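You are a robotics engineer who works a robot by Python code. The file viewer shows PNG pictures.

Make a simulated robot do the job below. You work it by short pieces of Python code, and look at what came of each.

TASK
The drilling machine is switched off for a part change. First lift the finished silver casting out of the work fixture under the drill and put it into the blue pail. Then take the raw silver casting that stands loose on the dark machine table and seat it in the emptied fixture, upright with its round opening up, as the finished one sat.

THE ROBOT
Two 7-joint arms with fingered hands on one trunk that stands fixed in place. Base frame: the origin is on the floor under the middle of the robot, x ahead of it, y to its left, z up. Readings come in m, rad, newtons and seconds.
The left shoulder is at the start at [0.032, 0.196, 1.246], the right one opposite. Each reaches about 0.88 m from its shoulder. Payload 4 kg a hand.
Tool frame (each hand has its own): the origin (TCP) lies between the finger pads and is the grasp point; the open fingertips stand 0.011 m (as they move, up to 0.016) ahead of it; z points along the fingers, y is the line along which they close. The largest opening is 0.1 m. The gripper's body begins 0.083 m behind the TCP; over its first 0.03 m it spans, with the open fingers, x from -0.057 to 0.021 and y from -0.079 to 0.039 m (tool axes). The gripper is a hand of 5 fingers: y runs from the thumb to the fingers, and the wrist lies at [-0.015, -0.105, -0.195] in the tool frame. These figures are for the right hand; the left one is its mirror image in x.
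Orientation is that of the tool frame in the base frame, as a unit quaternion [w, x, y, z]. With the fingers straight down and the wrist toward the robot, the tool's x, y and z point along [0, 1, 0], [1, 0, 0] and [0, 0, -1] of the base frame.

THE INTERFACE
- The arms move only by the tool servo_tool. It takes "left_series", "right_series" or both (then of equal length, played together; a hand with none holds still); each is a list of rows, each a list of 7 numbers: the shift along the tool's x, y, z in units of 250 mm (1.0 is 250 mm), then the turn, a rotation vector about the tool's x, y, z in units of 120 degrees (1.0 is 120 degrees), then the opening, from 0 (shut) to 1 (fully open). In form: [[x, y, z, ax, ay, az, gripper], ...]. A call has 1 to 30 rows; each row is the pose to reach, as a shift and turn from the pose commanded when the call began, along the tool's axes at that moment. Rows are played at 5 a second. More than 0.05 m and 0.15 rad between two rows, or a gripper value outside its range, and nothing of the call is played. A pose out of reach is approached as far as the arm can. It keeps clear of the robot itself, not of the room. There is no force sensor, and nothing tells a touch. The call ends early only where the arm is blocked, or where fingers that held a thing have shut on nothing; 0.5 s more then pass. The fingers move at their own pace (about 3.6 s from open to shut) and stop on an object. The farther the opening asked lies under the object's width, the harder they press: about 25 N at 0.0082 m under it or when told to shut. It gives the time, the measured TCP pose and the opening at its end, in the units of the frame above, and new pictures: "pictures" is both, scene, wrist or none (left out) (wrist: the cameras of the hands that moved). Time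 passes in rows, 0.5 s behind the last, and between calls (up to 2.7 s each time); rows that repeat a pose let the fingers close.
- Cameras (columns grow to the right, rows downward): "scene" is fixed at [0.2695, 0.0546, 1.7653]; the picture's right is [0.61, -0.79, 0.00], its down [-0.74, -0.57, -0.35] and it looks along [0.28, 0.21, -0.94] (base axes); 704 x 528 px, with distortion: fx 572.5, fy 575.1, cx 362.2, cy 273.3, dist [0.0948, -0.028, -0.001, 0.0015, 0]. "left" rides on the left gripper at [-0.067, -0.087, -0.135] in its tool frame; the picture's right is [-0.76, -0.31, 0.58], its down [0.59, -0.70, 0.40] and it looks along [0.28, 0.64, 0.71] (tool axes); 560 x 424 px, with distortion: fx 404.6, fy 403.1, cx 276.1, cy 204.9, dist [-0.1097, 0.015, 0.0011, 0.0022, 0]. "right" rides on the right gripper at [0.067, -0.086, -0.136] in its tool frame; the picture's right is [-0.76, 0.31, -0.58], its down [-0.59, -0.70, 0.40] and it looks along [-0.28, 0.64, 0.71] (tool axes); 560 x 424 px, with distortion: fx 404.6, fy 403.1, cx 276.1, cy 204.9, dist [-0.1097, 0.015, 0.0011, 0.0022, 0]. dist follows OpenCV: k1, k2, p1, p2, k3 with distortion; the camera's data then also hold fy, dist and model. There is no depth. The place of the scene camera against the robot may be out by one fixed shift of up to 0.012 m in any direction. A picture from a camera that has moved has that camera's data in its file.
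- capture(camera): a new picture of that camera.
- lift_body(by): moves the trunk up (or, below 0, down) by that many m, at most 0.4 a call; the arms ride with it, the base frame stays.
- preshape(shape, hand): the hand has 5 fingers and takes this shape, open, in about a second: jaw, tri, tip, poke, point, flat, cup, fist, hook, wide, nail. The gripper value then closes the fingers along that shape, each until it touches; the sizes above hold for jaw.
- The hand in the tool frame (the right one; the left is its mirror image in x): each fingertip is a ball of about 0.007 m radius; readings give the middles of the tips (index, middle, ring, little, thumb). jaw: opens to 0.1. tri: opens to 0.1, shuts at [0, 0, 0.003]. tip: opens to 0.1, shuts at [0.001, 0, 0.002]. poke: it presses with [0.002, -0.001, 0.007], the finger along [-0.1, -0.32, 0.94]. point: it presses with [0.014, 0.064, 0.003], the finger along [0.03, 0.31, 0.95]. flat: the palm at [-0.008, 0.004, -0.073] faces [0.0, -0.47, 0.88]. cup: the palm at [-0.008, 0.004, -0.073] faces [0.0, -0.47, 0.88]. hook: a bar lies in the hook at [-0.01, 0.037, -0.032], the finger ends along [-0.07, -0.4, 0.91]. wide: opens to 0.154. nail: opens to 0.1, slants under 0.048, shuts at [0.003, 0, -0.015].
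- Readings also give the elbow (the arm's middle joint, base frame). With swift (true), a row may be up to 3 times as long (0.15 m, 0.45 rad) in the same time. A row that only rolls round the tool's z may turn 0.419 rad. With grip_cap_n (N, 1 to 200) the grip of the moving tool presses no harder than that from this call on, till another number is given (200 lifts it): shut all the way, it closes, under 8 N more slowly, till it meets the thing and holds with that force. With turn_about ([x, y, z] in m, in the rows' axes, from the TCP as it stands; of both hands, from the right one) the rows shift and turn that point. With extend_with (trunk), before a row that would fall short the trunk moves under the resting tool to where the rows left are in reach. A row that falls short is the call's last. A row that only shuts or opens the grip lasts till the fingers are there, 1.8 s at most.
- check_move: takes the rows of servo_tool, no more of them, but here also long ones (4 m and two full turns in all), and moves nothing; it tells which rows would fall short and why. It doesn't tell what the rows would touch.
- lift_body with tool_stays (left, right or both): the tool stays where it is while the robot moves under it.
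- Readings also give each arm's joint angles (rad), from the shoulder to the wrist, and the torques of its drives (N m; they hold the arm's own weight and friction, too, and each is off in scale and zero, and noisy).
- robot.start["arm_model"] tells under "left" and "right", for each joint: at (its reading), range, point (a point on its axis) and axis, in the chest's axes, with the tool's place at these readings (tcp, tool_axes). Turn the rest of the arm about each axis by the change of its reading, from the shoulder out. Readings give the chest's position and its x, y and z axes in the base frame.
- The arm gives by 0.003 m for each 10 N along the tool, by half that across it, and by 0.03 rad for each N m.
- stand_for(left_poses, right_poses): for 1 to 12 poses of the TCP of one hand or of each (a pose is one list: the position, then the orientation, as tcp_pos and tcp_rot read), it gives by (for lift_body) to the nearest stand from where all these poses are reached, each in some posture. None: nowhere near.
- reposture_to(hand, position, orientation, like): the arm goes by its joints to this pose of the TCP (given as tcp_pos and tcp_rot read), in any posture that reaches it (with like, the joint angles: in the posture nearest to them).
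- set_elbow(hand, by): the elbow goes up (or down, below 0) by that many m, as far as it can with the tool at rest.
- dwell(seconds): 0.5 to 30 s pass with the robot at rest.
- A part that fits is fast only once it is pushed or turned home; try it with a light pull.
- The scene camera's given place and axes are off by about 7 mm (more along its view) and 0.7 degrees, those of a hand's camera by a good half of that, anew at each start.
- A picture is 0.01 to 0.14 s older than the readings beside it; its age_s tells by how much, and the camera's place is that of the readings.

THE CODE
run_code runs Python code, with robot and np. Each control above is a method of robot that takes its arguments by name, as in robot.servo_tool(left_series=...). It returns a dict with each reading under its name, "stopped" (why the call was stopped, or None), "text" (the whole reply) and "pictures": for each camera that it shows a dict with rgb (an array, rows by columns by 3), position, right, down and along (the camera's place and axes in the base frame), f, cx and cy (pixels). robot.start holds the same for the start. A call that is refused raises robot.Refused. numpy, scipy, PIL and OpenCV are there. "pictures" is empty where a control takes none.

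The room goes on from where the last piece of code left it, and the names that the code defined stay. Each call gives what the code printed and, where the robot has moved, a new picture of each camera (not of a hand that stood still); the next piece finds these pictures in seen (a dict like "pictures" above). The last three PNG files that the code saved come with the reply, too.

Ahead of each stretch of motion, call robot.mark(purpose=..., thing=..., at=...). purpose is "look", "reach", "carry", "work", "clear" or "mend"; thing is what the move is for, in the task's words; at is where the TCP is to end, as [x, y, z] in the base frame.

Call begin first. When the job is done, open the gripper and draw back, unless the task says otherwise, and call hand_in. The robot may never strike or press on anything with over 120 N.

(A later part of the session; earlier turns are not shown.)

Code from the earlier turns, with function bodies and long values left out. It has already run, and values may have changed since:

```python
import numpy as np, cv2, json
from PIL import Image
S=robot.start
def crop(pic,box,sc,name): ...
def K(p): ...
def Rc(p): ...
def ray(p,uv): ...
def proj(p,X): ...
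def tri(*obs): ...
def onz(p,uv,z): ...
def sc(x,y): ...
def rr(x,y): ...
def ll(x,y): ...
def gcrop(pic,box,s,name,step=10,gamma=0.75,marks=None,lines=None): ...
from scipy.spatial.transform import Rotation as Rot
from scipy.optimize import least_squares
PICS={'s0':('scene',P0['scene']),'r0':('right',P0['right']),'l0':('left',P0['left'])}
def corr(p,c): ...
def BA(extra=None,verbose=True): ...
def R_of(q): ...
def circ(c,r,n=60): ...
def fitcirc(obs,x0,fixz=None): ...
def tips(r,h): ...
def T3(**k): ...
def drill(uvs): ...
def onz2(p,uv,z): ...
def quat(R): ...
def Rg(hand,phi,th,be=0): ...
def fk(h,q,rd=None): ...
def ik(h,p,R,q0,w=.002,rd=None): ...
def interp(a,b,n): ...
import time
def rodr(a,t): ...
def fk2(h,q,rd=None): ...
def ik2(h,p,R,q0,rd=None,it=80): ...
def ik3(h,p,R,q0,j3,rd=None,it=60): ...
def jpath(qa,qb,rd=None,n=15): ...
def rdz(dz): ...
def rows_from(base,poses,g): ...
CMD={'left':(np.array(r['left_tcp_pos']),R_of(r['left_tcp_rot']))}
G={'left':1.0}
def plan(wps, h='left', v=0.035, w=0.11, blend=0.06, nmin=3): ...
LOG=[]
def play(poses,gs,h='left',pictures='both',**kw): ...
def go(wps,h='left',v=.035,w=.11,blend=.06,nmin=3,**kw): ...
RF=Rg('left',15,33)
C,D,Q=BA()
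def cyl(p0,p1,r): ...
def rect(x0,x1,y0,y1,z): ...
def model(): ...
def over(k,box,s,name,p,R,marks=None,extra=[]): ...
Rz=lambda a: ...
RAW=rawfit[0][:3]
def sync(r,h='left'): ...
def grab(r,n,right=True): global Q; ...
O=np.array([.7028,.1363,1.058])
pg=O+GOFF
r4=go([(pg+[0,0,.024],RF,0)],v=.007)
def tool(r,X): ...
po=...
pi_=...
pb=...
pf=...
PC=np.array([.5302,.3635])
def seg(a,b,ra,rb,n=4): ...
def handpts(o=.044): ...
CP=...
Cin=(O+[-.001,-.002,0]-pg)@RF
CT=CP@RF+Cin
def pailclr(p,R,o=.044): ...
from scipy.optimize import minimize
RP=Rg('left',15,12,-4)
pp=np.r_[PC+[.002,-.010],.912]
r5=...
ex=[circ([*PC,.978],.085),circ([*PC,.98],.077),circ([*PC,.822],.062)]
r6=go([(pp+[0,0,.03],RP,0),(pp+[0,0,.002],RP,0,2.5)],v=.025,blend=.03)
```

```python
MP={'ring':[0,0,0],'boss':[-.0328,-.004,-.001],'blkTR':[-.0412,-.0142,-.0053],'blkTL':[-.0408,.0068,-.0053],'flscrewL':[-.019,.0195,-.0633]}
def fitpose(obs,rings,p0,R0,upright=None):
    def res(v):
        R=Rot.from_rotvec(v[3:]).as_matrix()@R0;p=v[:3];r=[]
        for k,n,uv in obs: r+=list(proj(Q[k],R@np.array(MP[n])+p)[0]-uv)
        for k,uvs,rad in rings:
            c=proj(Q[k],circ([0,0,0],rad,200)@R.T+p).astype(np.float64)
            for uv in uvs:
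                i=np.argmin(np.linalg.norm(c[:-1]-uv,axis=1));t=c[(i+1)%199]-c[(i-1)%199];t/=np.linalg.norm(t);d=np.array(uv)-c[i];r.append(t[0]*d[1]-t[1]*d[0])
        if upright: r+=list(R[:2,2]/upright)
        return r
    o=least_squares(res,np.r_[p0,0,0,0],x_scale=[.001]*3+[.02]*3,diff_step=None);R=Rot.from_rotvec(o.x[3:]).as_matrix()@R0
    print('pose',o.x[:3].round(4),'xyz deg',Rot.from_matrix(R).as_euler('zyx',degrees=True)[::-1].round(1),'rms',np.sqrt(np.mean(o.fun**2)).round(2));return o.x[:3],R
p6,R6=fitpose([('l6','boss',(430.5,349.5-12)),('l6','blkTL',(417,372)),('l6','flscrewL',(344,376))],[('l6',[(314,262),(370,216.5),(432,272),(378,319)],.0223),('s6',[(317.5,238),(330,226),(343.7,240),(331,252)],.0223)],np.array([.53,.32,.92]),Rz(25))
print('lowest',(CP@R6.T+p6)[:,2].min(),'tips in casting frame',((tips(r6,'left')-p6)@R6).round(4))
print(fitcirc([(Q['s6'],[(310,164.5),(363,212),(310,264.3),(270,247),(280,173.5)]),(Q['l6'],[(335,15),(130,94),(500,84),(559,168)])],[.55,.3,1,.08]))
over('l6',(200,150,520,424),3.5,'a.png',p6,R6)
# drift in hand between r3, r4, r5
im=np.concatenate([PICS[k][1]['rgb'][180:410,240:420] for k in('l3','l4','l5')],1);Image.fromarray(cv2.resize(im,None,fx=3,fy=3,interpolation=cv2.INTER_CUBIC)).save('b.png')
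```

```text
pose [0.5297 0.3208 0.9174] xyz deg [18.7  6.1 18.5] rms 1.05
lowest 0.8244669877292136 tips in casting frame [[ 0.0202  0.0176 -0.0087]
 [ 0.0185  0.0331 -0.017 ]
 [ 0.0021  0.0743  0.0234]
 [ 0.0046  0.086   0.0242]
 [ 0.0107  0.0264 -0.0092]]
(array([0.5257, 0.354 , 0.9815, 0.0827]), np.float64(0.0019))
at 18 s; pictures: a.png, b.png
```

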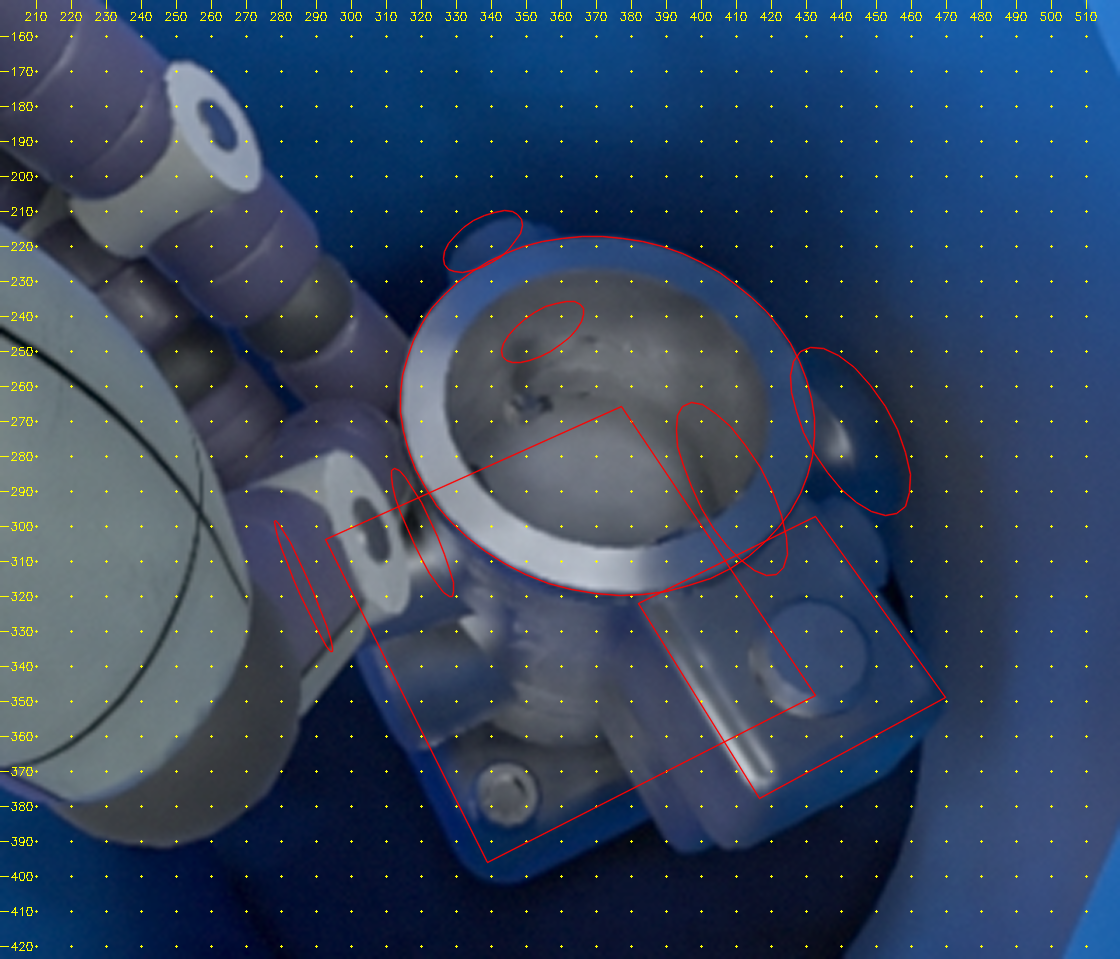

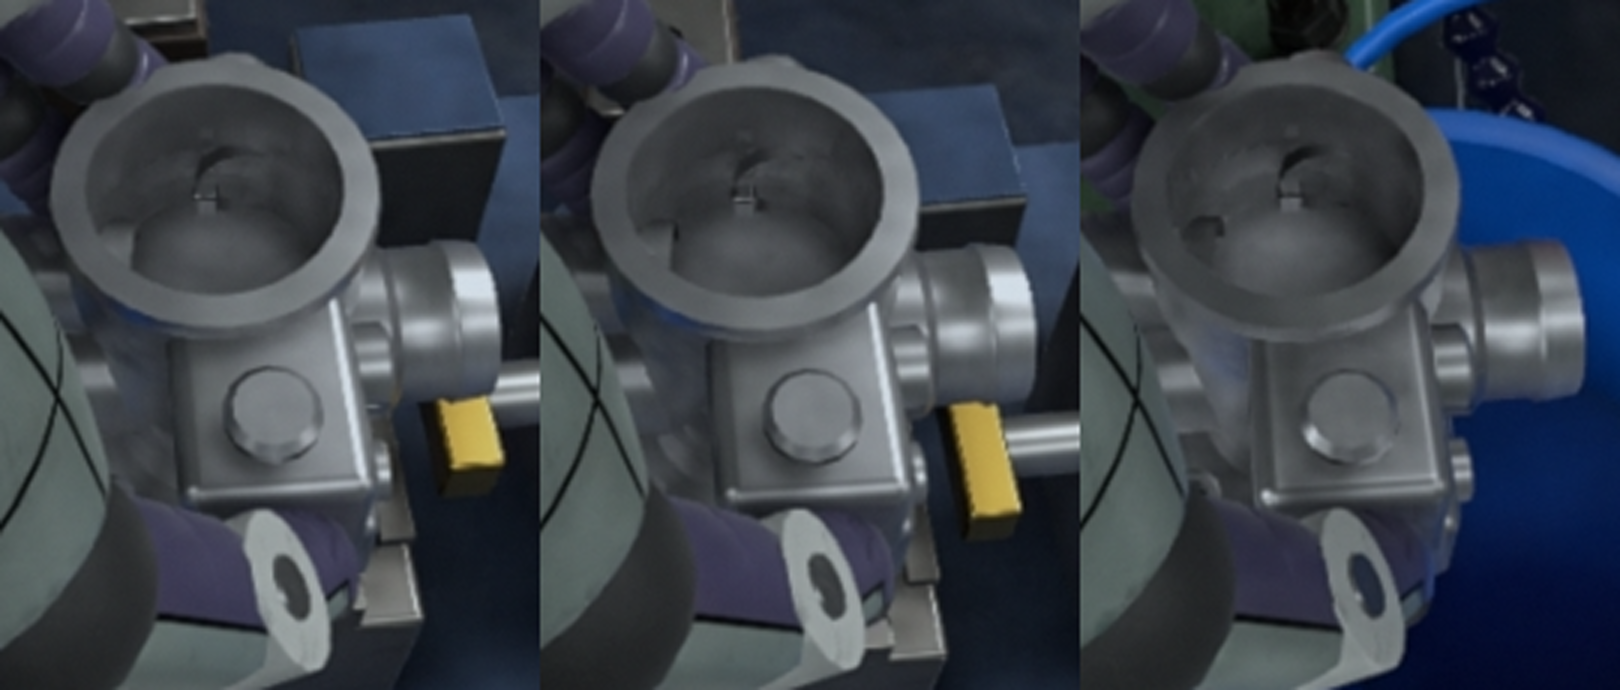

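```python
PC=np.array([.5265,.3555])
PHI=10;RF2=Rg('left',PHI,33);av2=Rz(PHI)[:,0];bv2=Rz(PHI)[:,1]
GOFF2=-.0125*av2+.003*bv2+[0,0,-.0105]
YAW=119.;RR=Rz(YAW)@RF2;praw=RAW+Rz(YAW)@GOFF2;ppre=praw-.07*RR[:,2];print(praw,ppre)
for j3 in (-1.6,-1.8,-2.0,-2.2,-2.4,-2.5):
    print(j3,[ (lambda a:(a[0].round(2).tolist(),round(a[1],3)))(ik3('left',p,RR,[1.6,.2,-2.2,1.5,-1.6,1.8,.3],j3)) for p in (praw,ppre)])
HP=handpts(.047)
def pathinfo(qa,qb,n=13):
    Fs=[fk2('left',qa+(qb-qa)*t) for t in np.linspace(0,1,n)];X=np.array([f[0] for f in Fs]);d=X[-1]-X[0]
    t=np.clip((X-X[0])@d/(d@d+1e-9),0,1);dev=np.linalg.norm(X-X[0]-t[:,None]*d,axis=1).max()
    rot=sum(np.linalg.norm(cv2.Rodrigues(a[1].T@b[1])[0]) for a,b in zip(Fs[:-1],Fs[1:]))
    H=np.concatenate([HP[:,:3]@f[1].T+f[0] for f in Fs]);rad=np.tile(HP[:,3],n)
    return dict(dev=dev,sink=min(X[0,2],X[-1,2])-X[:,2].min(),L=np.linalg.norm(np.diff(X,axis=0),axis=1).sum(),rot=rot,clr=(envd(H)-rad).min(),X=X)
HOSE=np.array([[.548,.102,.82],[.550,.110,.88],[.554,.122,.925],[.562,.140,.964],[.584,.174,.978],[.602,.206,.982],[.62,.245,.98],[.635,.285,.978]])
def dseg(X,L):
    out=np.full(len(X),9.)
    for a,b in zip(L[:-1],L[1:]):
        t=np.clip((X-a)@(b-a)/((b-a)@(b-a)),0,1);out=np.minimum(out,np.linalg.norm(X-a-t[:,None]*(b-a),axis=1))
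    return out
def dbox(X,lo_,hi_): return np.linalg.norm(np.maximum(0,np.maximum(np.array(lo_)-X,X-np.array(hi_))),axis=1)
RARM=np.array([[.03,-.196,1.246],[.373,-.242,1.234],[.52,-.02,1.41],[.62,-.02,1.3],[.567,-.005,1.25],[.539,.03,1.352]])
def envd(X):
    return np.min([dseg(X,HOSE)-.004,dbox(X,[.585,-.06,.8],[.8,.22,.985]),dbox(X,[.6,-.2,.8],[.8,.03,1.06]),dbox(X,[.63,.19,.8],[.8,.6,1.1]),
      dseg(X,np.array([[.703,.136,1.14],[.703,.136,1.6]]))-.04,dseg(X,RARM)-.06,X[:,2]-.86,np.hypot(np.maximum(0,np.hypot(*(X[:,:2]-PC).T)-.085),np.maximum(0,X[:,2]-.985))],axis=0)
t0=time.time();res_=[]
As=[]
for pA in ([.52,.35,1.04],[.48,.3,1.06],[.46,.22,1.06]):
  for ph in (-10,15,40):
    for th in (10,33,55):
        qa,e=ik3('left',np.array(pA),Rg('left',ph,th),[.74,1.14,-.53,1.96,.91,-1.4,.86],-.75)
        if e<.002: As.append((pA,ph,th,qa,np.linalg.norm(np.array(pA)-[.53,.36,1.0])+.15*Rot.from_matrix(RP.T@Rg('left',ph,th)).magnitude()))
Bs=[]
for pB in ([.47,.25,1.05],[.46,.18,1.04],[.46,.12,1.02],[.46,.06,1.04],ppre):
  for ph in (15,45,75,100,129):
    for j3 in (-1.6,-2.0,-2.3):
        qb,e=ik3('left',np.array(pB),Rg('left',ph,33),[1.6,.5,-2.2,1.9,-2,1.4,(ph-100)/50],j3)
        if e<.002: Bs.append((pB,ph,j3,qb,np.linalg.norm(np.array(pB)-ppre)+.15*np.radians(129-ph)))
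for A in As:
    for B in Bs:
        I=pathinfo(A[3],B[3],9);res_.append((A[4]+B[4]+I['L']+.15*I['rot'],A,B,I))
res_.sort(key=lambda x:x[0])
k=0
for c,A,B,I in res_:
    if I['dev']<.19 and I['sink']<.045:
        print(round(c,2),A[:3],A[3].round(1),B[:3],B[3].round(1),{a:round(float(b),3) for a,b in I.items() if a!='X'});k+=1
        if k>20:break
print(time.time()-t0)
```

```text
[0.49903507 0.14299771 0.8978    ] [0.46940659 0.11900504 0.95650694]
-1.6 [([1.23, 0.3, -1.6, 1.5, -2.19, 2.01, 0.48], np.float64(0.075)), ([1.34, 0.28, -1.6, 1.66, -1.97, 2.01, 0.65], np.float64(0.116))]
-1.8 [([1.36, 0.29, -1.8, 1.5, -2.0, 2.01, 0.56], np.float64(0.026)), ([1.48, 0.27, -1.8, 1.66, -1.8, 2.01, 0.71], np.float64(0.055))]
-2.0 [([1.5, 0.24, -2.0, 1.5, -1.82, 1.93, 0.62], np.float64(0.0)), ([1.64, 0.22, -2.0, 1.66, -1.65, 1.98, 0.74], np.float64(0.0))]
-2.2 [([1.63, 0.17, -2.2, 1.5, -1.65, 1.77, 0.65], np.float64(0.0)), ([1.79, 0.13, -2.2, 1.66, -1.49, 1.79, 0.74], np.float64(0.0))]
-2.4 [([1.76, 0.06, -2.4, 1.5, -1.48, 1.6, 0.64], np.float64(0.0)), ([1.93, 0.01, -2.4, 1.66, -1.32, 1.59, 0.7], np.float64(0.0))]
-2.5 [([1.81, -0.01, -2.5, 1.5, -1.39, 1.51, 0.63], np.float64(0.0)), ([2.0, -0.07, -2.5, 1.66, -1.22, 1.49, 0.67], np.float64(0.0))]
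1.79 ([0.52, 0.35, 1.04], 40, 55) [ 0.4  1.6 -0.8  2.1  0.3 -0.4  2.4] (array([0.46940659, 0.11900504, 0.95650694]), 45, -1.6) [ 1.2  0.9 -1.6  2.3 -2.8  1.6 -0.7] {'dev': 0.09, 'sink': 0.042, 'L': 0.448, 'rot': 6.325, 'clr': 0.005}
1.8 ([0.52, 0.35, 1.04], 40, 55) [ 0.4  1.6 -0.8  2.1  0.3 -0.4  2.4] (array([0.46940659, 0.11900504, 0.95650694]), 15, -1.6) [ 1.2  1.1 -1.6  2.3 -2.7  0.9 -1.1] {'dev': 0.043, 'sink': 0.0, 'L': 0.322, 'rot': 6.672, 'clr': 0.011}
1.8 ([0.52, 0.35, 1.04], 40, 55) [ 0.4  1.6 -0.8  2.1  0.3 -0.4  2.4] (array([0.46940659, 0.11900504, 0.95650694]), 15, -2.0) [ 1.6  1.1 -2.   2.3 -2.8  0.9 -0.9] {'dev': 0.039, 'sink': 0.001, 'L': 0.33, 'rot': 6.67, 'clr': 0.013}
1.82 ([0.52, 0.35, 1.04], 40, 55) [ 0.4  1.6 -0.8  2.1  0.3 -0.4  2.4] ([0.47, 0.25, 1.05], 45, -1.6) [ 1.5  1.3 -1.6  2.4 -2.5  1.3 -0.9] {'dev': 0.086, 'sink': 0.014, 'L': 0.313, 'rot': 6.369, 'clr': 0.026}
1.83 ([0.52, 0.35, 1.04], 40, 55) [ 0.4  1.6 -0.8  2.1  0.3 -0.4  2.4] (array([0.46940659, 0.11900504, 0.95650694]), 15, -2.3) [ 1.8  1.  -2.3  2.3 -2.9  0.8 -0.7] {'dev': 0.048, 'sink': 0.006, 'L': 0.353, 'rot': 6.667, 'clr': 0.017}
1.83 ([0.46, 0.22, 1.06], 15, 55) [ 0.5  1.5 -0.8  2.3  0.9 -0.3  1.7] (array([0.46940659, 0.11900504, 0.95650694]), 15, -1.6) [ 1.2  1.1 -1.6  2.3 -2.7  0.9 -1.1] {'dev': 0.089, 'sink': 0.0, 'L': 0.283, 'rot': 6.443, 'clr': 0.034}
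1.83 ([0.52, 0.35, 1.04], 40, 55) [ 0.4  1.6 -0.8  2.1  0.3 -0.4  2.4] ([0.47, 0.25, 1.05], 45, -2.0) [ 1.9  1.3 -2.   2.4 -2.5  1.2 -0.8] {'dev': 0.091, 'sink': 0.016, 'L': 0.321, 'rot': 6.366, 'clr': 0.026}
1.83 ([0.48, 0.3, 1.06], 40, 55) [ 0.4  1.7 -0.8  2.3  0.2 -0.6  2.6] (array([0.46940659, 0.11900504, 0.95650694]), 45, -1.6) [ 1.2  0.9 -1.6  2.3 -2.8  1.6 -0.7] {'dev': 0.107, 'sink': 0.032, 'L': 0.433, 'rot': 6.334, 'clr': 0.018}
1.83 ([0.46, 0.22, 1.06], 15, 55) [ 0.5  1.5 -0.8  2.3  0.9 -0.3  1.7] (array([0.46940659, 0.11900504, 0.95650694]), 15, -2.0) [ 1.6  1.1 -2.   2.3 -2.8  0.9 -0.9] {'dev': 0.089, 'sink': 0.001, 'L': 0.289, 'rot': 6.434, 'clr': 0.034}
1.84 ([0.48, 0.3, 1.06], 40, 55) [ 0.4  1.7 -0.8  2.3  0.2 -0.6  2.6] (array([0.46940659, 0.11900504, 0.95650694]), 15, -1.6) [ 1.2  1.1 -1.6  2.3 -2.7  0.9 -1.1] {'dev': 0.072, 'sink': 0.0, 'L': 0.309, 'rot': 6.665, 'clr': 0.034}
1.85 ([0.52, 0.35, 1.04], 40, 55) [ 0.4  1.6 -0.8  2.1  0.3 -0.4  2.4] ([0.47, 0.25, 1.05], 45, -2.3) [ 2.1  1.3 -2.3  2.4 -2.5  1.2 -0.8] {'dev': 0.101, 'sink': 0.018, 'L': 0.337, 'rot': 6.362, 'clr': 0.026}
1.85 ([0.52, 0.35, 1.04], 40, 55) [ 0.4  1.6 -0.8  2.1  0.3 -0.4  2.4] ([0.46, 0.18, 1.04], 45, -1.6) [ 1.5  1.1 -1.6  2.5 -2.6  1.5 -0.7] {'dev': 0.094, 'sink': 0.042, 'L': 0.398, 'rot': 6.342, 'clr': 0.026}
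1.85 ([0.48, 0.3, 1.06], 40, 55) [ 0.4  1.7 -0.8  2.3  0.2 -0.6  2.6] (array([0.46940659, 0.11900504, 0.95650694]), 15, -2.0) [ 1.6  1.1 -2.   2.3 -2.8  0.9 -0.9] {'dev': 0.071, 'sink': 0.0, 'L': 0.321, 'rot': 6.66, 'clr': 0.034}
1.85 ([0.52, 0.35, 1.04], 15, 33) [ 0.7  1.5 -0.8  1.9  1.4 -0.7  0.9] (array([0.46940659, 0.11900504, 0.95650694]), 15, -2.0) [ 1.6  1.1 -2.   2.3 -2.8  0.9 -0.9] {'dev': 0.133, 'sink': 0.0, 'L': 0.512, 'rot': 6.289, 'clr': 0.007}
1.85 ([0.52, 0.35, 1.04], 15, 33) [ 0.7  1.5 -0.8  1.9  1.4 -0.7  0.9] (array([0.46940659, 0.11900504, 0.95650694]), 15, -1.6) [ 1.2  1.1 -1.6  2.3 -2.7  0.9 -1.1] {'dev': 0.136, 'sink': 0.0, 'L': 0.513, 'rot': 6.289, 'clr': 0.009}
1.86 ([0.46, 0.22, 1.06], 15, 55) [ 0.5  1.5 -0.8  2.3  0.9 -0.3  1.7] (array([0.46940659, 0.11900504, 0.95650694]), 15, -2.3) [ 1.8  1.  -2.3  2.3 -2.9  0.8 -0.7] {'dev': 0.095, 'sink': 0.007, 'L': 0.312, 'rot': 6.425, 'clr': 0.034}
1.86 ([0.52, 0.35, 1.04], 40, 55) [ 0.4  1.6 -0.8  2.1  0.3 -0.4  2.4] ([0.46, 0.18, 1.04], 45, -2.0) [ 1.8  1.1 -2.   2.5 -2.6  1.4 -0.6] {'dev': 0.103, 'sink': 0.044, 'L': 0.416, 'rot': 6.333, 'clr': 0.026}
1.86 ([0.52, 0.35, 1.04], 15, 33) [ 0.7  1.5 -0.8  1.9  1.4 -0.7  0.9] (array([0.46940659, 0.11900504, 0.95650694]), 15, -2.3) [ 1.8  1.  -2.3  2.3 -2.9  0.8 -0.7] {'dev': 0.132, 'sink': 0.0, 'L': 0.524, 'rot': 6.29, 'clr': 0.005}
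1.87 ([0.52, 0.35, 1.04], 40, 55) [ 0.4  1.6 -0.8  2.1  0.3 -0.4  2.4] ([0.46, 0.12, 1.02], 15, -1.6) [ 1.4  1.1 -1.6  2.4 -2.5  1.  -1.2] {'dev': 0.039, 'sink': 0.002, 'L': 0.329, 'rot': 6.667, 'clr': 0.026}
1.87 ([0.52, 0.35, 1.04], 40, 55) [ 0.4  1.6 -0.8  2.1  0.3 -0.4  2.4] ([0.46, 0.18, 1.04], 15, -1.6) [ 1.5  1.3 -1.6  2.4 -2.4  0.9 -1.4] {'dev': 0.047, 'sink': 0.0, 'L': 0.288, 'rot': 6.675, 'clr': 0.026}
1.87 ([0.48, 0.3, 1.06], 40, 55) [ 0.4  1.7 -0.8  2.3  0.2 -0.6  2.6] (array([0.46940659, 0.11900504, 0.95650694]), 45, -2.0) [ 1.6  0.8 -2.   2.3 -2.8  1.5 -0.4] {'dev': 0.124, 'sink': 0.036, 'L': 0.471, 'rot': 6.312, 'clr': 0.013}
2.5830821990966797
at 18 s; pictures: none, as the robot has not moved
```

```python
CMD['left']=(np.array(r6['left_tcp_pos']),R_of(r6['left_tcp_rot']));G['left']=0.
for dz in (.1,.15,.2,.24):
  for phi,th,be in ((129,33,0),(129,33,-10),(124,33,-5),(119,33,-10),(110,33,0),(100,33,0)):
    d=np.array([0.005,0,-dz]);R=Rg('left',phi,th,be)
    ps=[(np.array([.53,.36,1.06])+d,Rg('left',15,8)),(np.array([.47,.2,1.0])+d,Rg('left',70,25)),(praw-.06*R[:,2]+d,R),(praw+d,R)]
    t=robot.check_move(left_series=rows_from(CMD['left'],ps,.8))['text'].split('\n')[0];print(dz,phi,th,be,t[:230])
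```

```text
0.1 129 33 0 left hand would fall short: row 3, 4 (row 3: the arm would meet the robot's body; short by 0.022 m and 0.262 rad; another posture of the arm reaches the last pose; with extend_with the robot looks for a place from which the rows a
0.1 129 33 -10 left hand would fall short: row 3 (row 3: the arm would meet the robot's body; short by 0.014 m and 0.175 rad; another posture of the arm reaches the last pose; with extend_with the robot looks for a place from which the rows are 
0.1 124 33 -5 left hand would fall short: row 3 (row 3: the arm would meet the robot's body; short by 0.011 m and 0.122 rad; another posture of the arm reaches the last pose; with extend_with the robot looks for a place from which the rows are 
0.1 119 33 -10 every row is in reach
0.1 110 33 0 every row is in reach
0.1 100 33 0 every row is in reach
0.15 129 33 0 left hand would fall short: row 3 (row 3: the arm would meet the robot's body; short by 0.005 m and 0.07 rad; another posture of the arm reaches the last pose; with extend_with the robot looks for a place from which the rows are i
0.15 129 33 -10 every row is in reach
0.15 124 33 -5 every row is in reach
0.15 119 33 -10 every row is in reach
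0.15 110 33 0 every row is in reach
0.15 100 33 0 every row is in reach
0.2 129 33 0 every row is in reach
0.2 129 33 -10 every row is in reach
0.2 124 33 -5 every row is in reach
0.2 119 33 -10 every row is in reach
0.2 110 33 0 every row is in reach
0.2 100 33 0 every row is in reach
0.24 129 33 0 every row is in reach
0.24 129 33 -10 every row is in reach
0.24 124 33 -5 every row is in reach
0.24 119 33 -10 every row is in reach
0.24 110 33 0 every row is in reach
0.24 100 33 0 every row is in reach
at 18 s; pictures: scene
```

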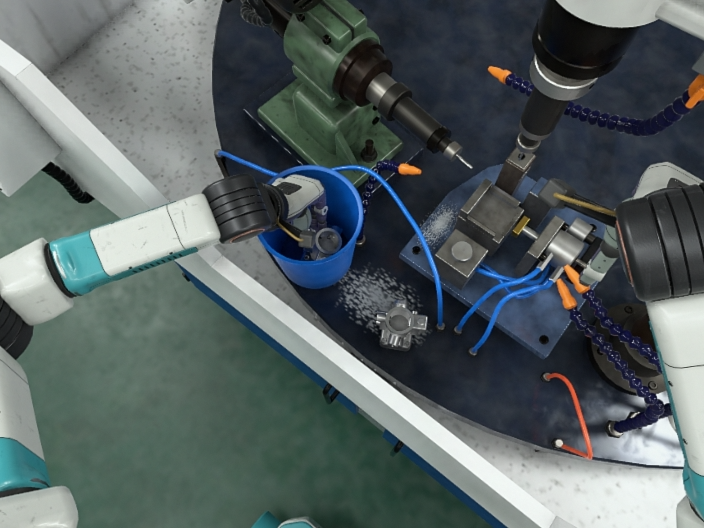

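```python
for dz in (.18,.2,.22):
  for dx in (.02,.04):
    d=np.array([dx,0,-dz]);R=Rg('left',129,33,-3)
    ps=[(np.array([.53,.36,1.12])+d,Rg('left',15,8)),(np.array([.47,.2,1.0])+d,Rg('left',70,25)),(praw-.06*R[:,2]+d,R),(praw+d,R)]
    print(dz,dx,robot.check_move(left_series=rows_from(CMD['left'],ps,.8))['text'].split('\n')[0][:150])
Rv=Rg('left',15,3,-4);pv=np.array([.536,.365,.932])
print(pailclr(pv,Rv,.01)[:len(HP)].min(),pailclr(*CMD['left'],.01)[:len(HP)].min())
robot.mark(purpose="clear",thing="finished silver casting",at=[.536,.365,1.12])
r7=go([(np.array([.536,.364,.917]),Rg('left',15,5,-4),0.05),(pv,Rv,0.1)],v=.009)
```

```text
0.18 0.02 every row is in reach
0.18 0.04 every row is in reach
0.2 0.02 every row is in reach
0.2 0.04 every row is in reach
0.22 0.02 every row is in reach
0.22 0.04 every row is in reach
-0.00044800068046192687 -0.0001313774019835387
t 19.7 rows 6 stopped None pos [0.5352, 0.364, 0.9316] err [-0.0008 -0.001  -0.0004] [-0.48  0.02  0.2 ] w 0.0105
 q [0.74, 1.15, -0.808, 1.808, 0.853, -1.157, 0.892] tau [13.35, 9.83, 8.37, 2.36, -0.49, 0.59, -0.03] 
 tips [[-0.0092, 0.0124, 0.0035], [0.0084, 0.0112, 0.0029], [0.0241, -0.0162, -0.0395], [0.0337, -0.0162, -0.0493], [-0.0008, -0.0136, 0.0034]]
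at 20 s; pictures: scene, left
```

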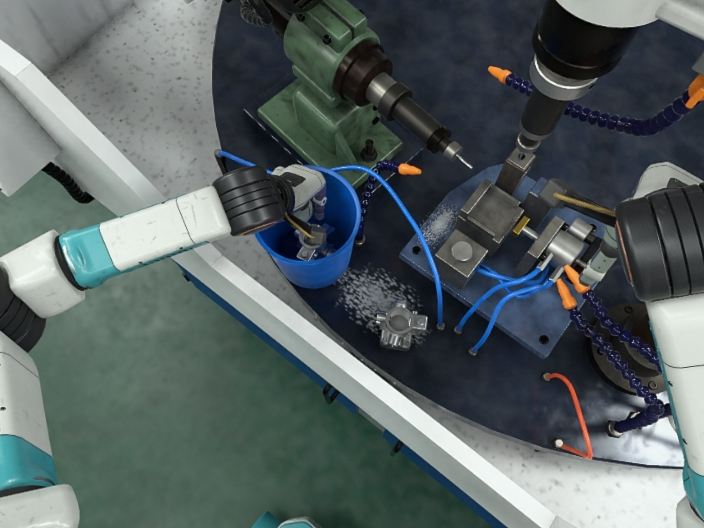

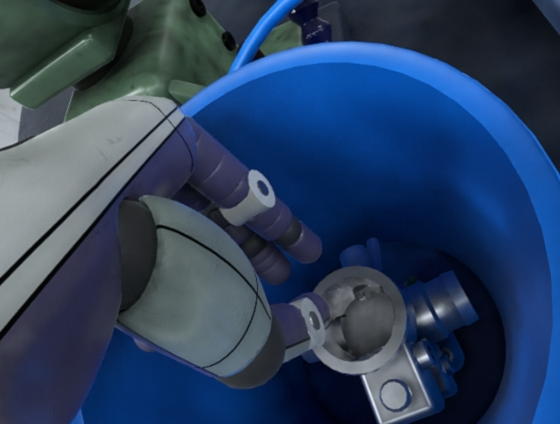

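```python
r8=robot.lift_body(by=0.19,tool_stays='right');print(r8['text'])
grab(r8,8)
gcrop(Q['l8'],(0,0,560,424),2,'a.png',step=50,lines=[proj(Q['l8'],HOSE)])
gcrop(Q['r8'],(0,0,560,424),1.5,'b.png',step=50)
```

```text
t: 23.2
left_tcp_pos: [0.5355, 0.3661, 1.1214]
left_tcp_rot: [0.002, 0.606, 0.794, -0.047]
left_width: 0.01
left_shape: tri
left_fingertips: [[-0.0092, 0.0124, 0.0035], [0.0084, 0.0112, 0.0029], [0.0237, -0.0157, -0.0412], [0.0337, -0.0162, -0.0493], [-0.0008, -0.0136, 0.0034]]
left_joint angles: [0.546, 1.012, -0.529, 1.766, 0.78, -1.271, 0.756]
left_joint torques: [14.05, 10.59, 8.18, 3.45, -0.44, 0.48, 0.0]
left_elbow: [0.1462, 0.477, 1.2835]
right_tcp_pos: [0.6246, -0.0053, 1.2164]
right_tcp_rot: [0.0, 0.706, 0.708, -0.001]
right_width: 0.1
right_shape: jaw
right_fingertips: [[0.0059, 0.055, -0.0005], [-0.0113, 0.0579, 0.0034], [-0.0279, 0.0566, 0.0008], [-0.043, 0.0523, -0.0206], [0.0003, -0.0583, 0.0035]]
right_joint angles: [1.169, 0.276, -1.04, 1.482, 0.583, -1.545, 0.93]
right_joint torques: [20.73, -1.01, 7.61, 3.58, -0.65, 0.61, 0.06]
right_elbow: [0.3373, -0.2637, 1.315]
trunk travel left (down, up): [-0.633, 0.114]
chest position: [0.0012, 0.0006, 1.4344]
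chest axes: [[1.0, -0.0001, -0.0033], [0.0001, 1.0, -0.0002], [0.0033, 0.0002, 1.0]]
at 23 s; pictures: scene, left, a.png, b.png
```

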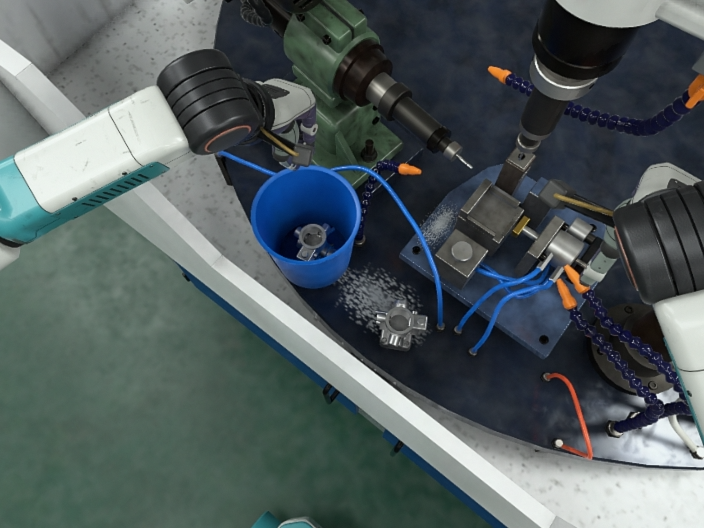

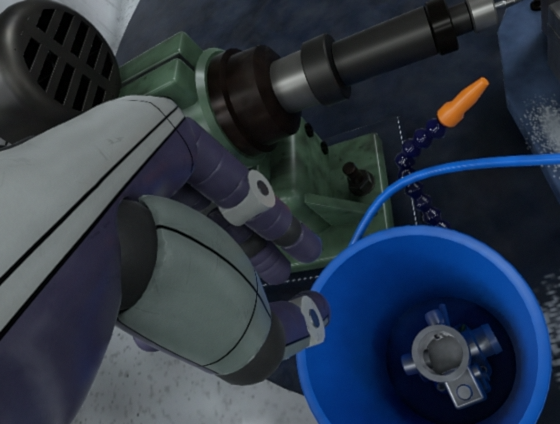

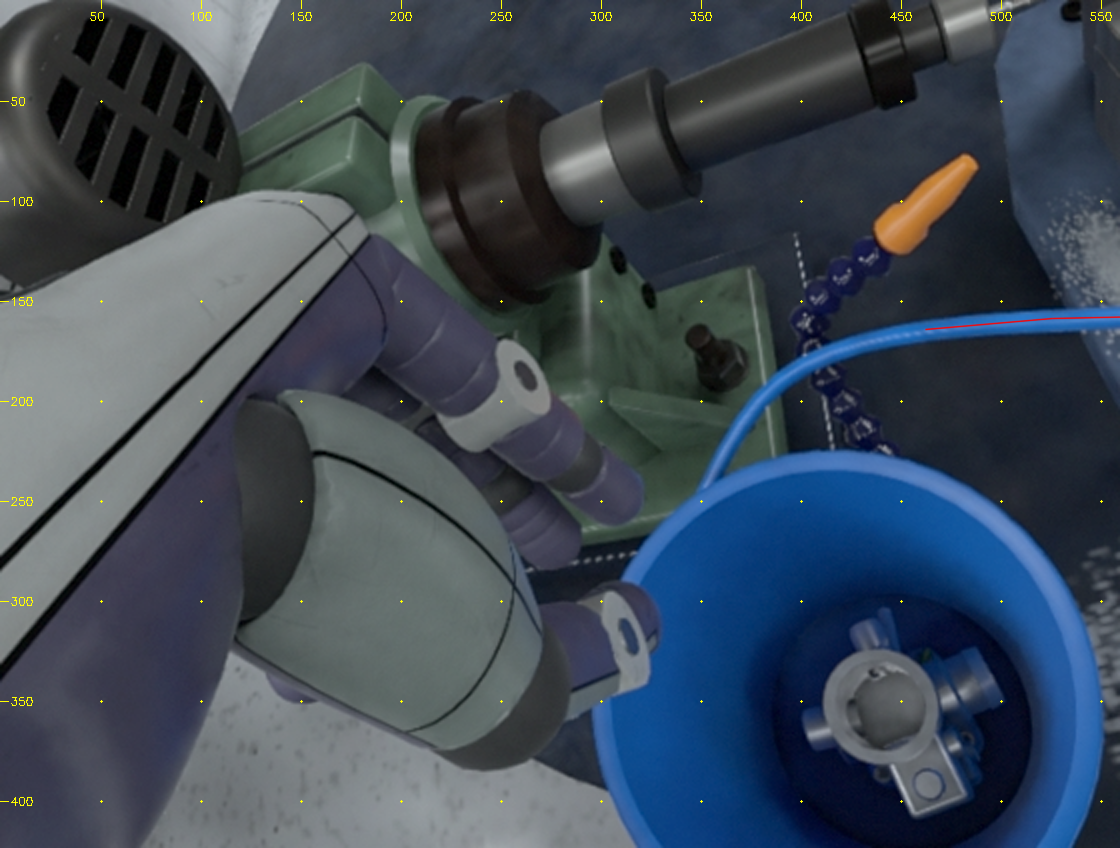

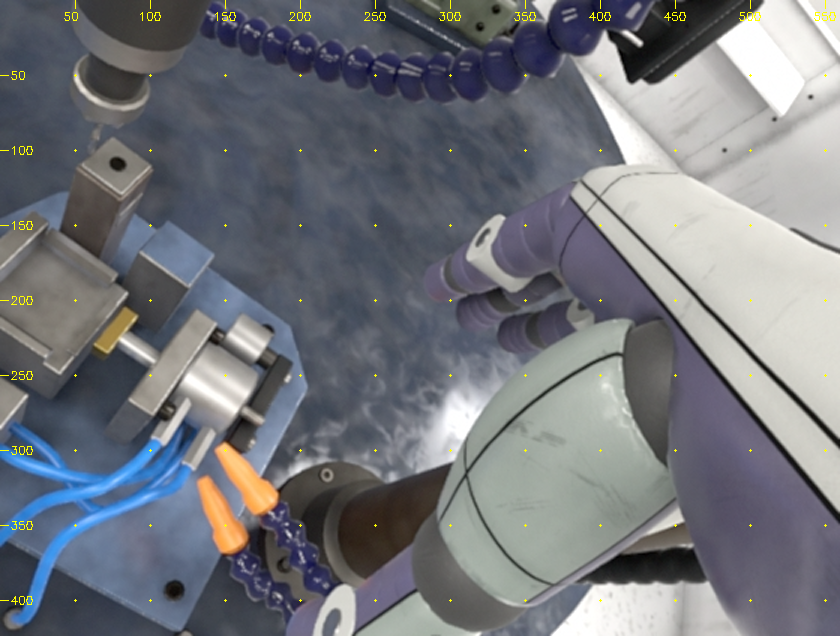

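```python
CMD['left']=(np.array([.5357,.3655,1.1215]),CMD['left'][1])
print(np.degrees(Rot.from_matrix(R_of(r8['left_tcp_rot'])@CMD['left'][1].T).as_rotvec()))
RARM[0]=[.02,-.196,1.434];RARM[1]=[.337,-.264,1.315]
ppre=praw-.06*RR[:,2]
wps=[(np.array([.475,.19,1.04]),Rg('left',90,26),.7),(ppre,RR,.78)]
ps,gs=plan(wps,v=.035,w=.125)
def clr(ps,o=.047):
    H=handpts(o);return [round(float((envd(H[:,:3]@R.T+p)-H[:,3]).min()),3) for p,R in ps]
print(len(ps),clr(ps),clr([(praw,RR)]))
full=ps+[(praw,RR),(praw+[-.01,0,.04],RR),(np.array([.48,.145,1.02]),Rg('left',90,33)),(np.array([.51,.14,1.11]),Rg('left',45,33)),(np.array([.61,.14,1.10]),RF2),(O+GOFF2+[0,0,.028],RF2),(O+GOFF2,RF2)]
c=robot.check_move(left_series=rows_from(CMD['left'],full,.78))['text'];print(c)
if c.startswith('every') and min(clr(ps))>.015:
    robot.mark(purpose="reach",thing="raw silver casting",at=praw.round(3).tolist())
    r9=play(ps,gs);grab(r9,9)
    over('l9',(200,100,560,424),3.2,'a.png',RAW,Rz(YAW),marks=proj(Q['l9'],tips(r9,'left')),extra=[HOSE])
    over('s9',(330,250,490,400),6,'b.png',RAW,Rz(YAW),marks=proj(Q['s9'],tips(r9,'left')),extra=[HOSE])
```

```text
[-0.47724538  0.01793173  0.20391862]
19 [0.044, 0.046, 0.052, 0.059, 0.066, 0.075, 0.084, 0.076, 0.069, 0.061, 0.057, 0.057, 0.058, 0.054, 0.054, 0.058, 0.058, 0.054, 0.053] [0.011]
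every row is in reach
left fingertips at the last pose, as now bent (base frame): [[0.702, 0.13, 1.049], [0.699, 0.144, 1.04], [0.665, 0.176, 1.068], [0.663, 0.188, 1.07], [0.675, 0.133, 1.045]]
t 27.5 rows 19 stopped None pos [0.4735, 0.1221, 0.9472] err [-0.0001 -0.0003 -0.0009] [-0.26 -0.27  0.03] w 0.0777
 q [0.403, -0.14, -0.555, 1.154, -0.634, -2.009, 2.847] tau [13.63, -4.38, 0.87, 6.23, -0.82, -0.43, -0.07] 
 tips [[-0.0093, 0.0445, 0.0031], [0.0093, 0.0459, 0.0036], [0.0237, -0.0157, -0.0412], [0.0337, -0.0162, -0.0493], [-0.0007, -0.0473, 0.0029]]
at 27 s; pictures: scene, left, a.png, b.png
```

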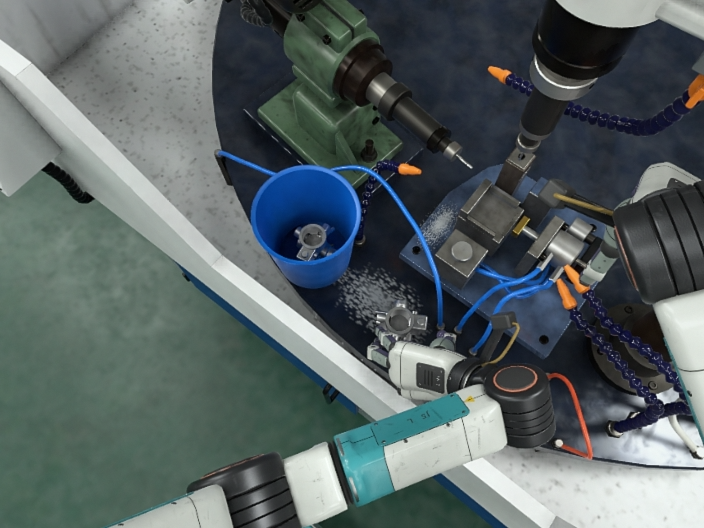

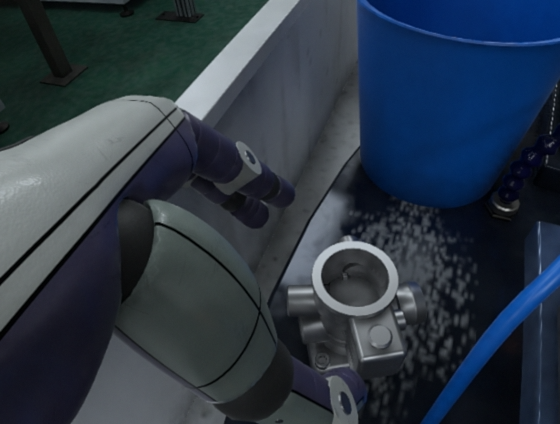

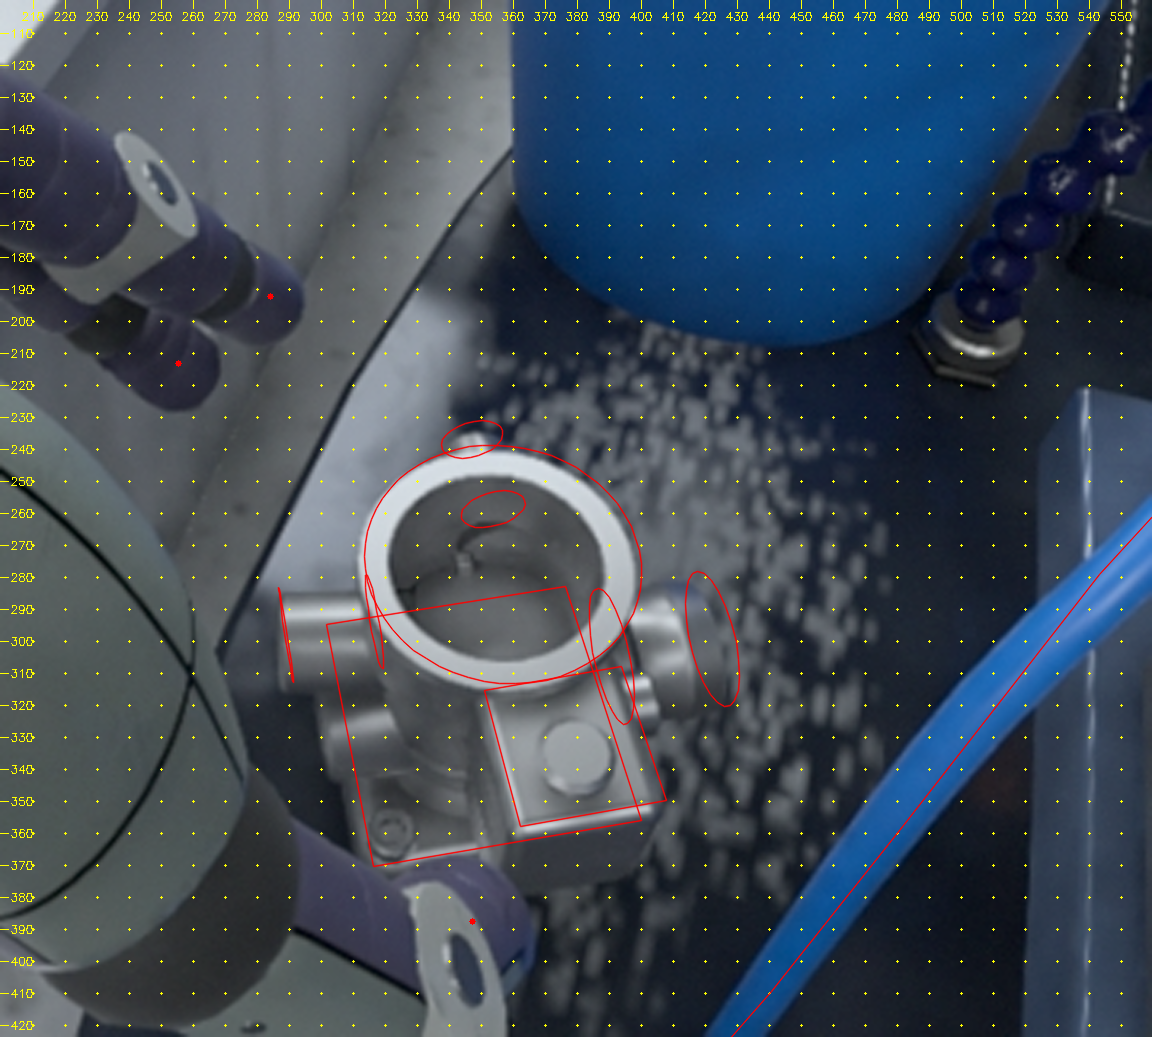

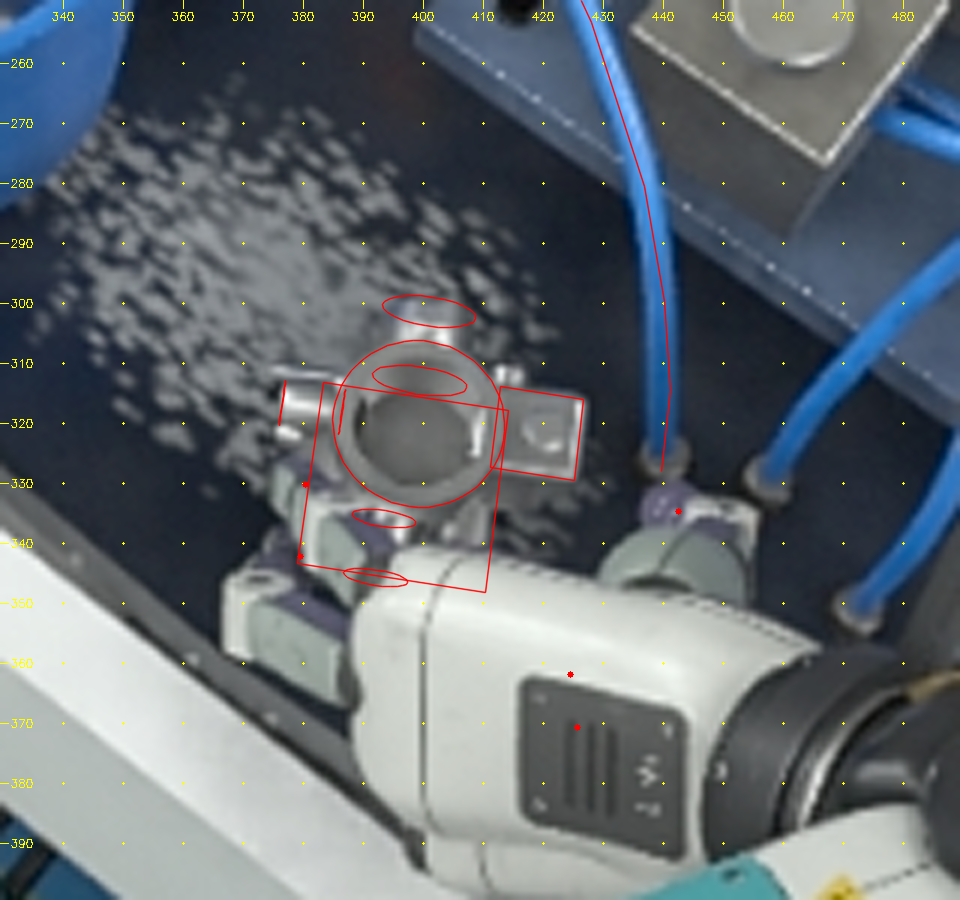

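```python
for a,b in [((400,399),(210,113)),((400,424),(177,101)),((300,317),(250,63))]:
    (o1,d1),(o2,d2)=ray(Q['s0'],a),ray(Q['l9'],b)
    t=np.linalg.solve(np.c_[d1[[0,2]],-d2[[0,2]]],(o2-o1)[[0,2]]);print('rail',(o1+t[0]*d1).round(3),(o2+t[1]*d2).round(3))
H=handpts(.047)
for p in (ppre,praw):
    X=H[:,:3]@RR.T+p;i=np.argsort(X[:,0]-H[:,3])[:4];print(np.c_[X[i],H[i,3]].round(3).tolist())
print(fk2('left',r9['left_joint angles'],r9)[2].round(3))
gcrop(Q['l9'],(280,220,440,390),6.5,'a.png',step=10)
gcrop(Q['l9'],(120,0,400,300),3.5,'b.png',step=20)
```

```text
rail [0.39  0.081 0.952] [0.39  0.206 0.952]
rail [0.363 0.061 0.952] [0.363 0.212 0.952]
rail [0.394 0.267 0.957] [0.394 0.256 0.957]
[[0.396, 0.088, 0.996, 0.015], [0.395, 0.089, 0.99, 0.012], [0.447, -0.034, 1.103, 0.06], [0.403, 0.07, 1.004, 0.015]]
[[0.421, 0.108, 0.946, 0.015], [0.421, 0.109, 0.94, 0.012], [0.473, -0.013, 1.053, 0.06], [0.428, 0.091, 0.954, 0.015]]
[[ 0.02   0.125  1.435]
 [ 0.02   0.195  1.435]
 [ 0.06   0.181  1.341]
 [ 0.176  0.132  1.134]
 [ 0.263  0.08   1.104]
 [ 0.445 -0.035  1.103]
 [ 0.443  0.006  1.066]]
at 27 s; pictures: a.png, b.png
```

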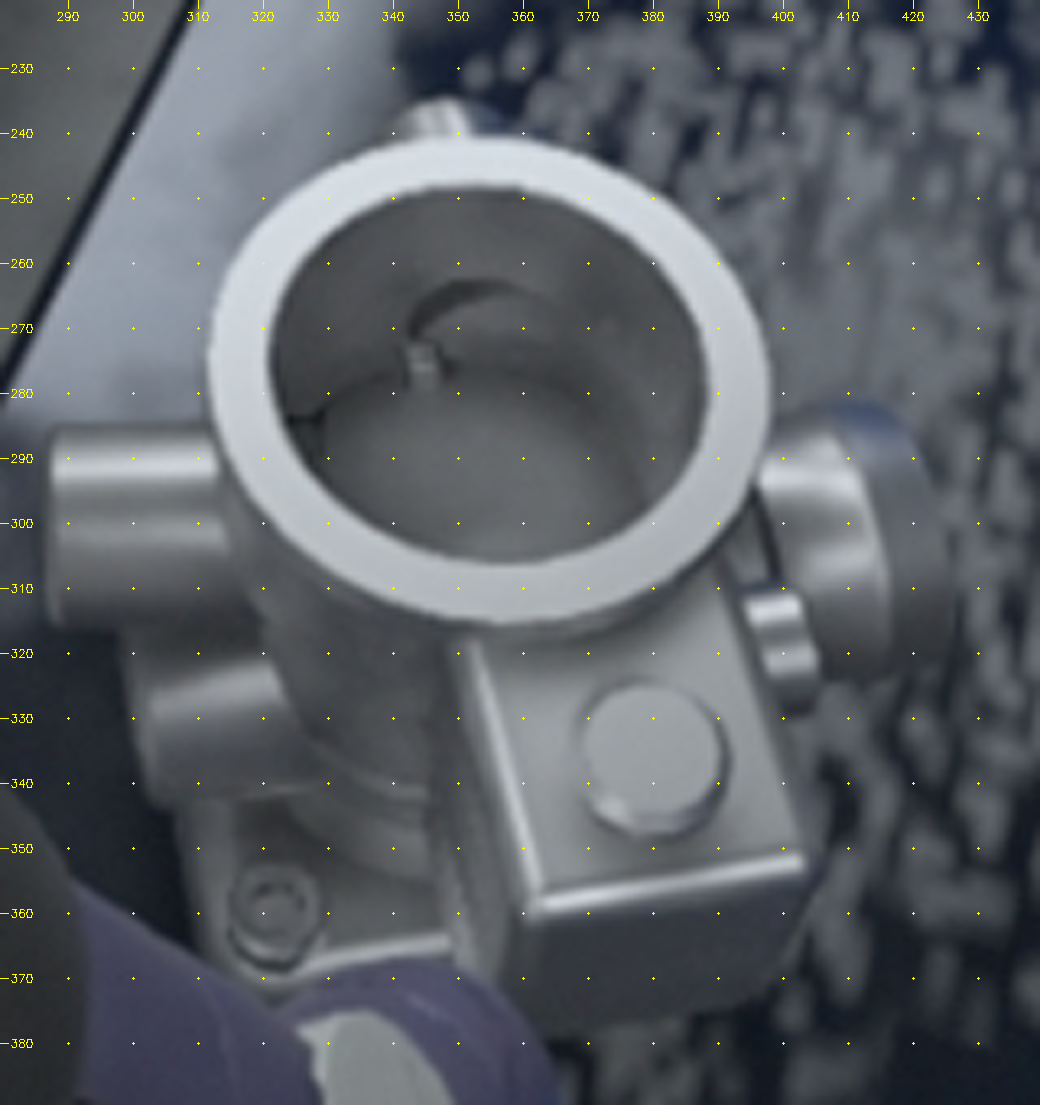

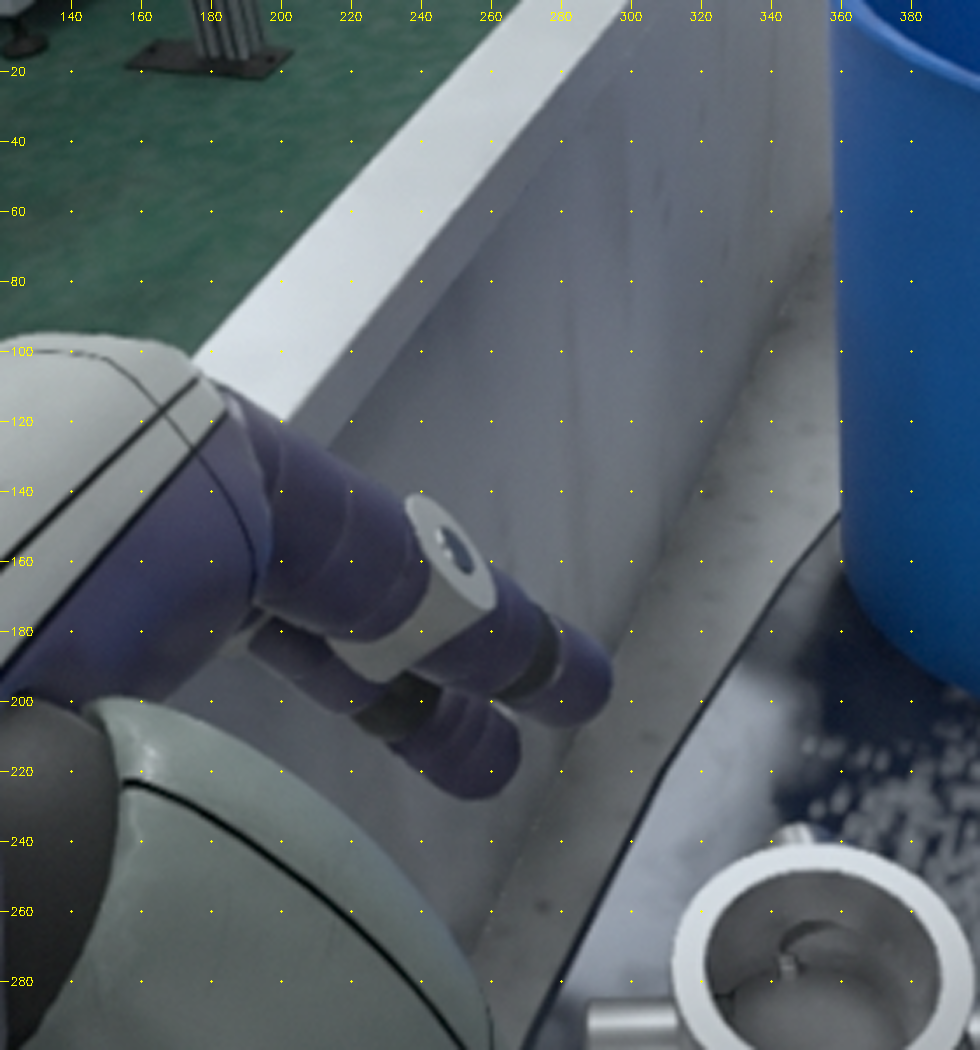

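```python
_envd=envd
def envd(X): return np.minimum(_envd(X),dbox(X,[.36,-.3,.5],[.392,.6,.955]))
p9,R9=fitpose([('l9','boss',(380.2,335.3)),('l9','blkTL',(361.5,359)),('l9','blkTR',(403.7,352)),('l9','flscrewL',(321.7,359.3)),('s0','boss',(420.3,321.7)),('s0','blkTR',(426.5,316.2)),('s0','blkTL',(424.8,329))],
 [('l9',[(311.5,275),(352,240.6),(398,280),(357,315.5)],.0223),('s0',[(385.3,320),(399.5,306.2),(413.3,320),(399,333.6)],.0223),('l0',[(538,232),(550,249.3),(549,216.5)],.0223)],RAW,Rz(119),upright=.002)
YAW=Rot.from_matrix(R9).as_euler('zyx',degrees=True)[0]
RR=Rz(YAW)@RF2;praw=p9+Rz(YAW)@GOFF2;print(YAW,praw)
off=np.array([0,.0005,.0006])
ps,gs=plan([(praw+off+[-.007,-.009,.027],RR,.80),(praw+off,RR,.80,1.3)],v=.012)
print(clr(ps))
if min(clr(ps))>.006:
    r10=play(ps,gs);grab(r10,10)
    over('l10',(180,120,520,424),3.2,'a.png',p9,R9,marks=proj(Q['l10'],tips(r10,'left')),extra=[HOSE])
    over('s10',(330,250,490,400),6,'b.png',p9,R9,marks=proj(Q['s10'],tips(r10,'left')))
    print(((tips(r10,'left')-p9)@R9).round(4))
```

```text
pose [0.4931 0.1534 0.9071] xyz deg [ -0.    0.  118.9] rms 0.6
118.90907234681484 [0.49863679 0.14179707 0.89659814]
[0.009, 0.01, 0.012, 0.011, 0.01, 0.012, 0.013, 0.011]
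t 29.3 rows 8 stopped None pos [0.4972, 0.141, 0.8976] err [-0.0014 -0.0013  0.0004] [-0.16 -0.23  0.15] w 0.0807
 q [0.539, -0.098, -0.684, 0.843, -0.401, -1.845, 3.019] tau [14.53, -3.75, 2.09, 4.92, -0.48, -0.06, -0.09] 
 tips [[-0.009, 0.0472, 0.0029], [0.0086, 0.0461, 0.0034], [0.0237, -0.0157, -0.0412], [0.0337, -0.0162, -0.0493], [0.0, -0.0484, 0.0028]]
[[ 0.0352  0.0018 -0.0072]
 [ 0.0316  0.0158 -0.0173]
 [-0.0356  0.0414  0.0121]
 [-0.0384  0.0539  0.0135]
 [-0.0602 -0.0076 -0.0116]]
at 29 s; pictures: scene, left, a.png, b.png
```

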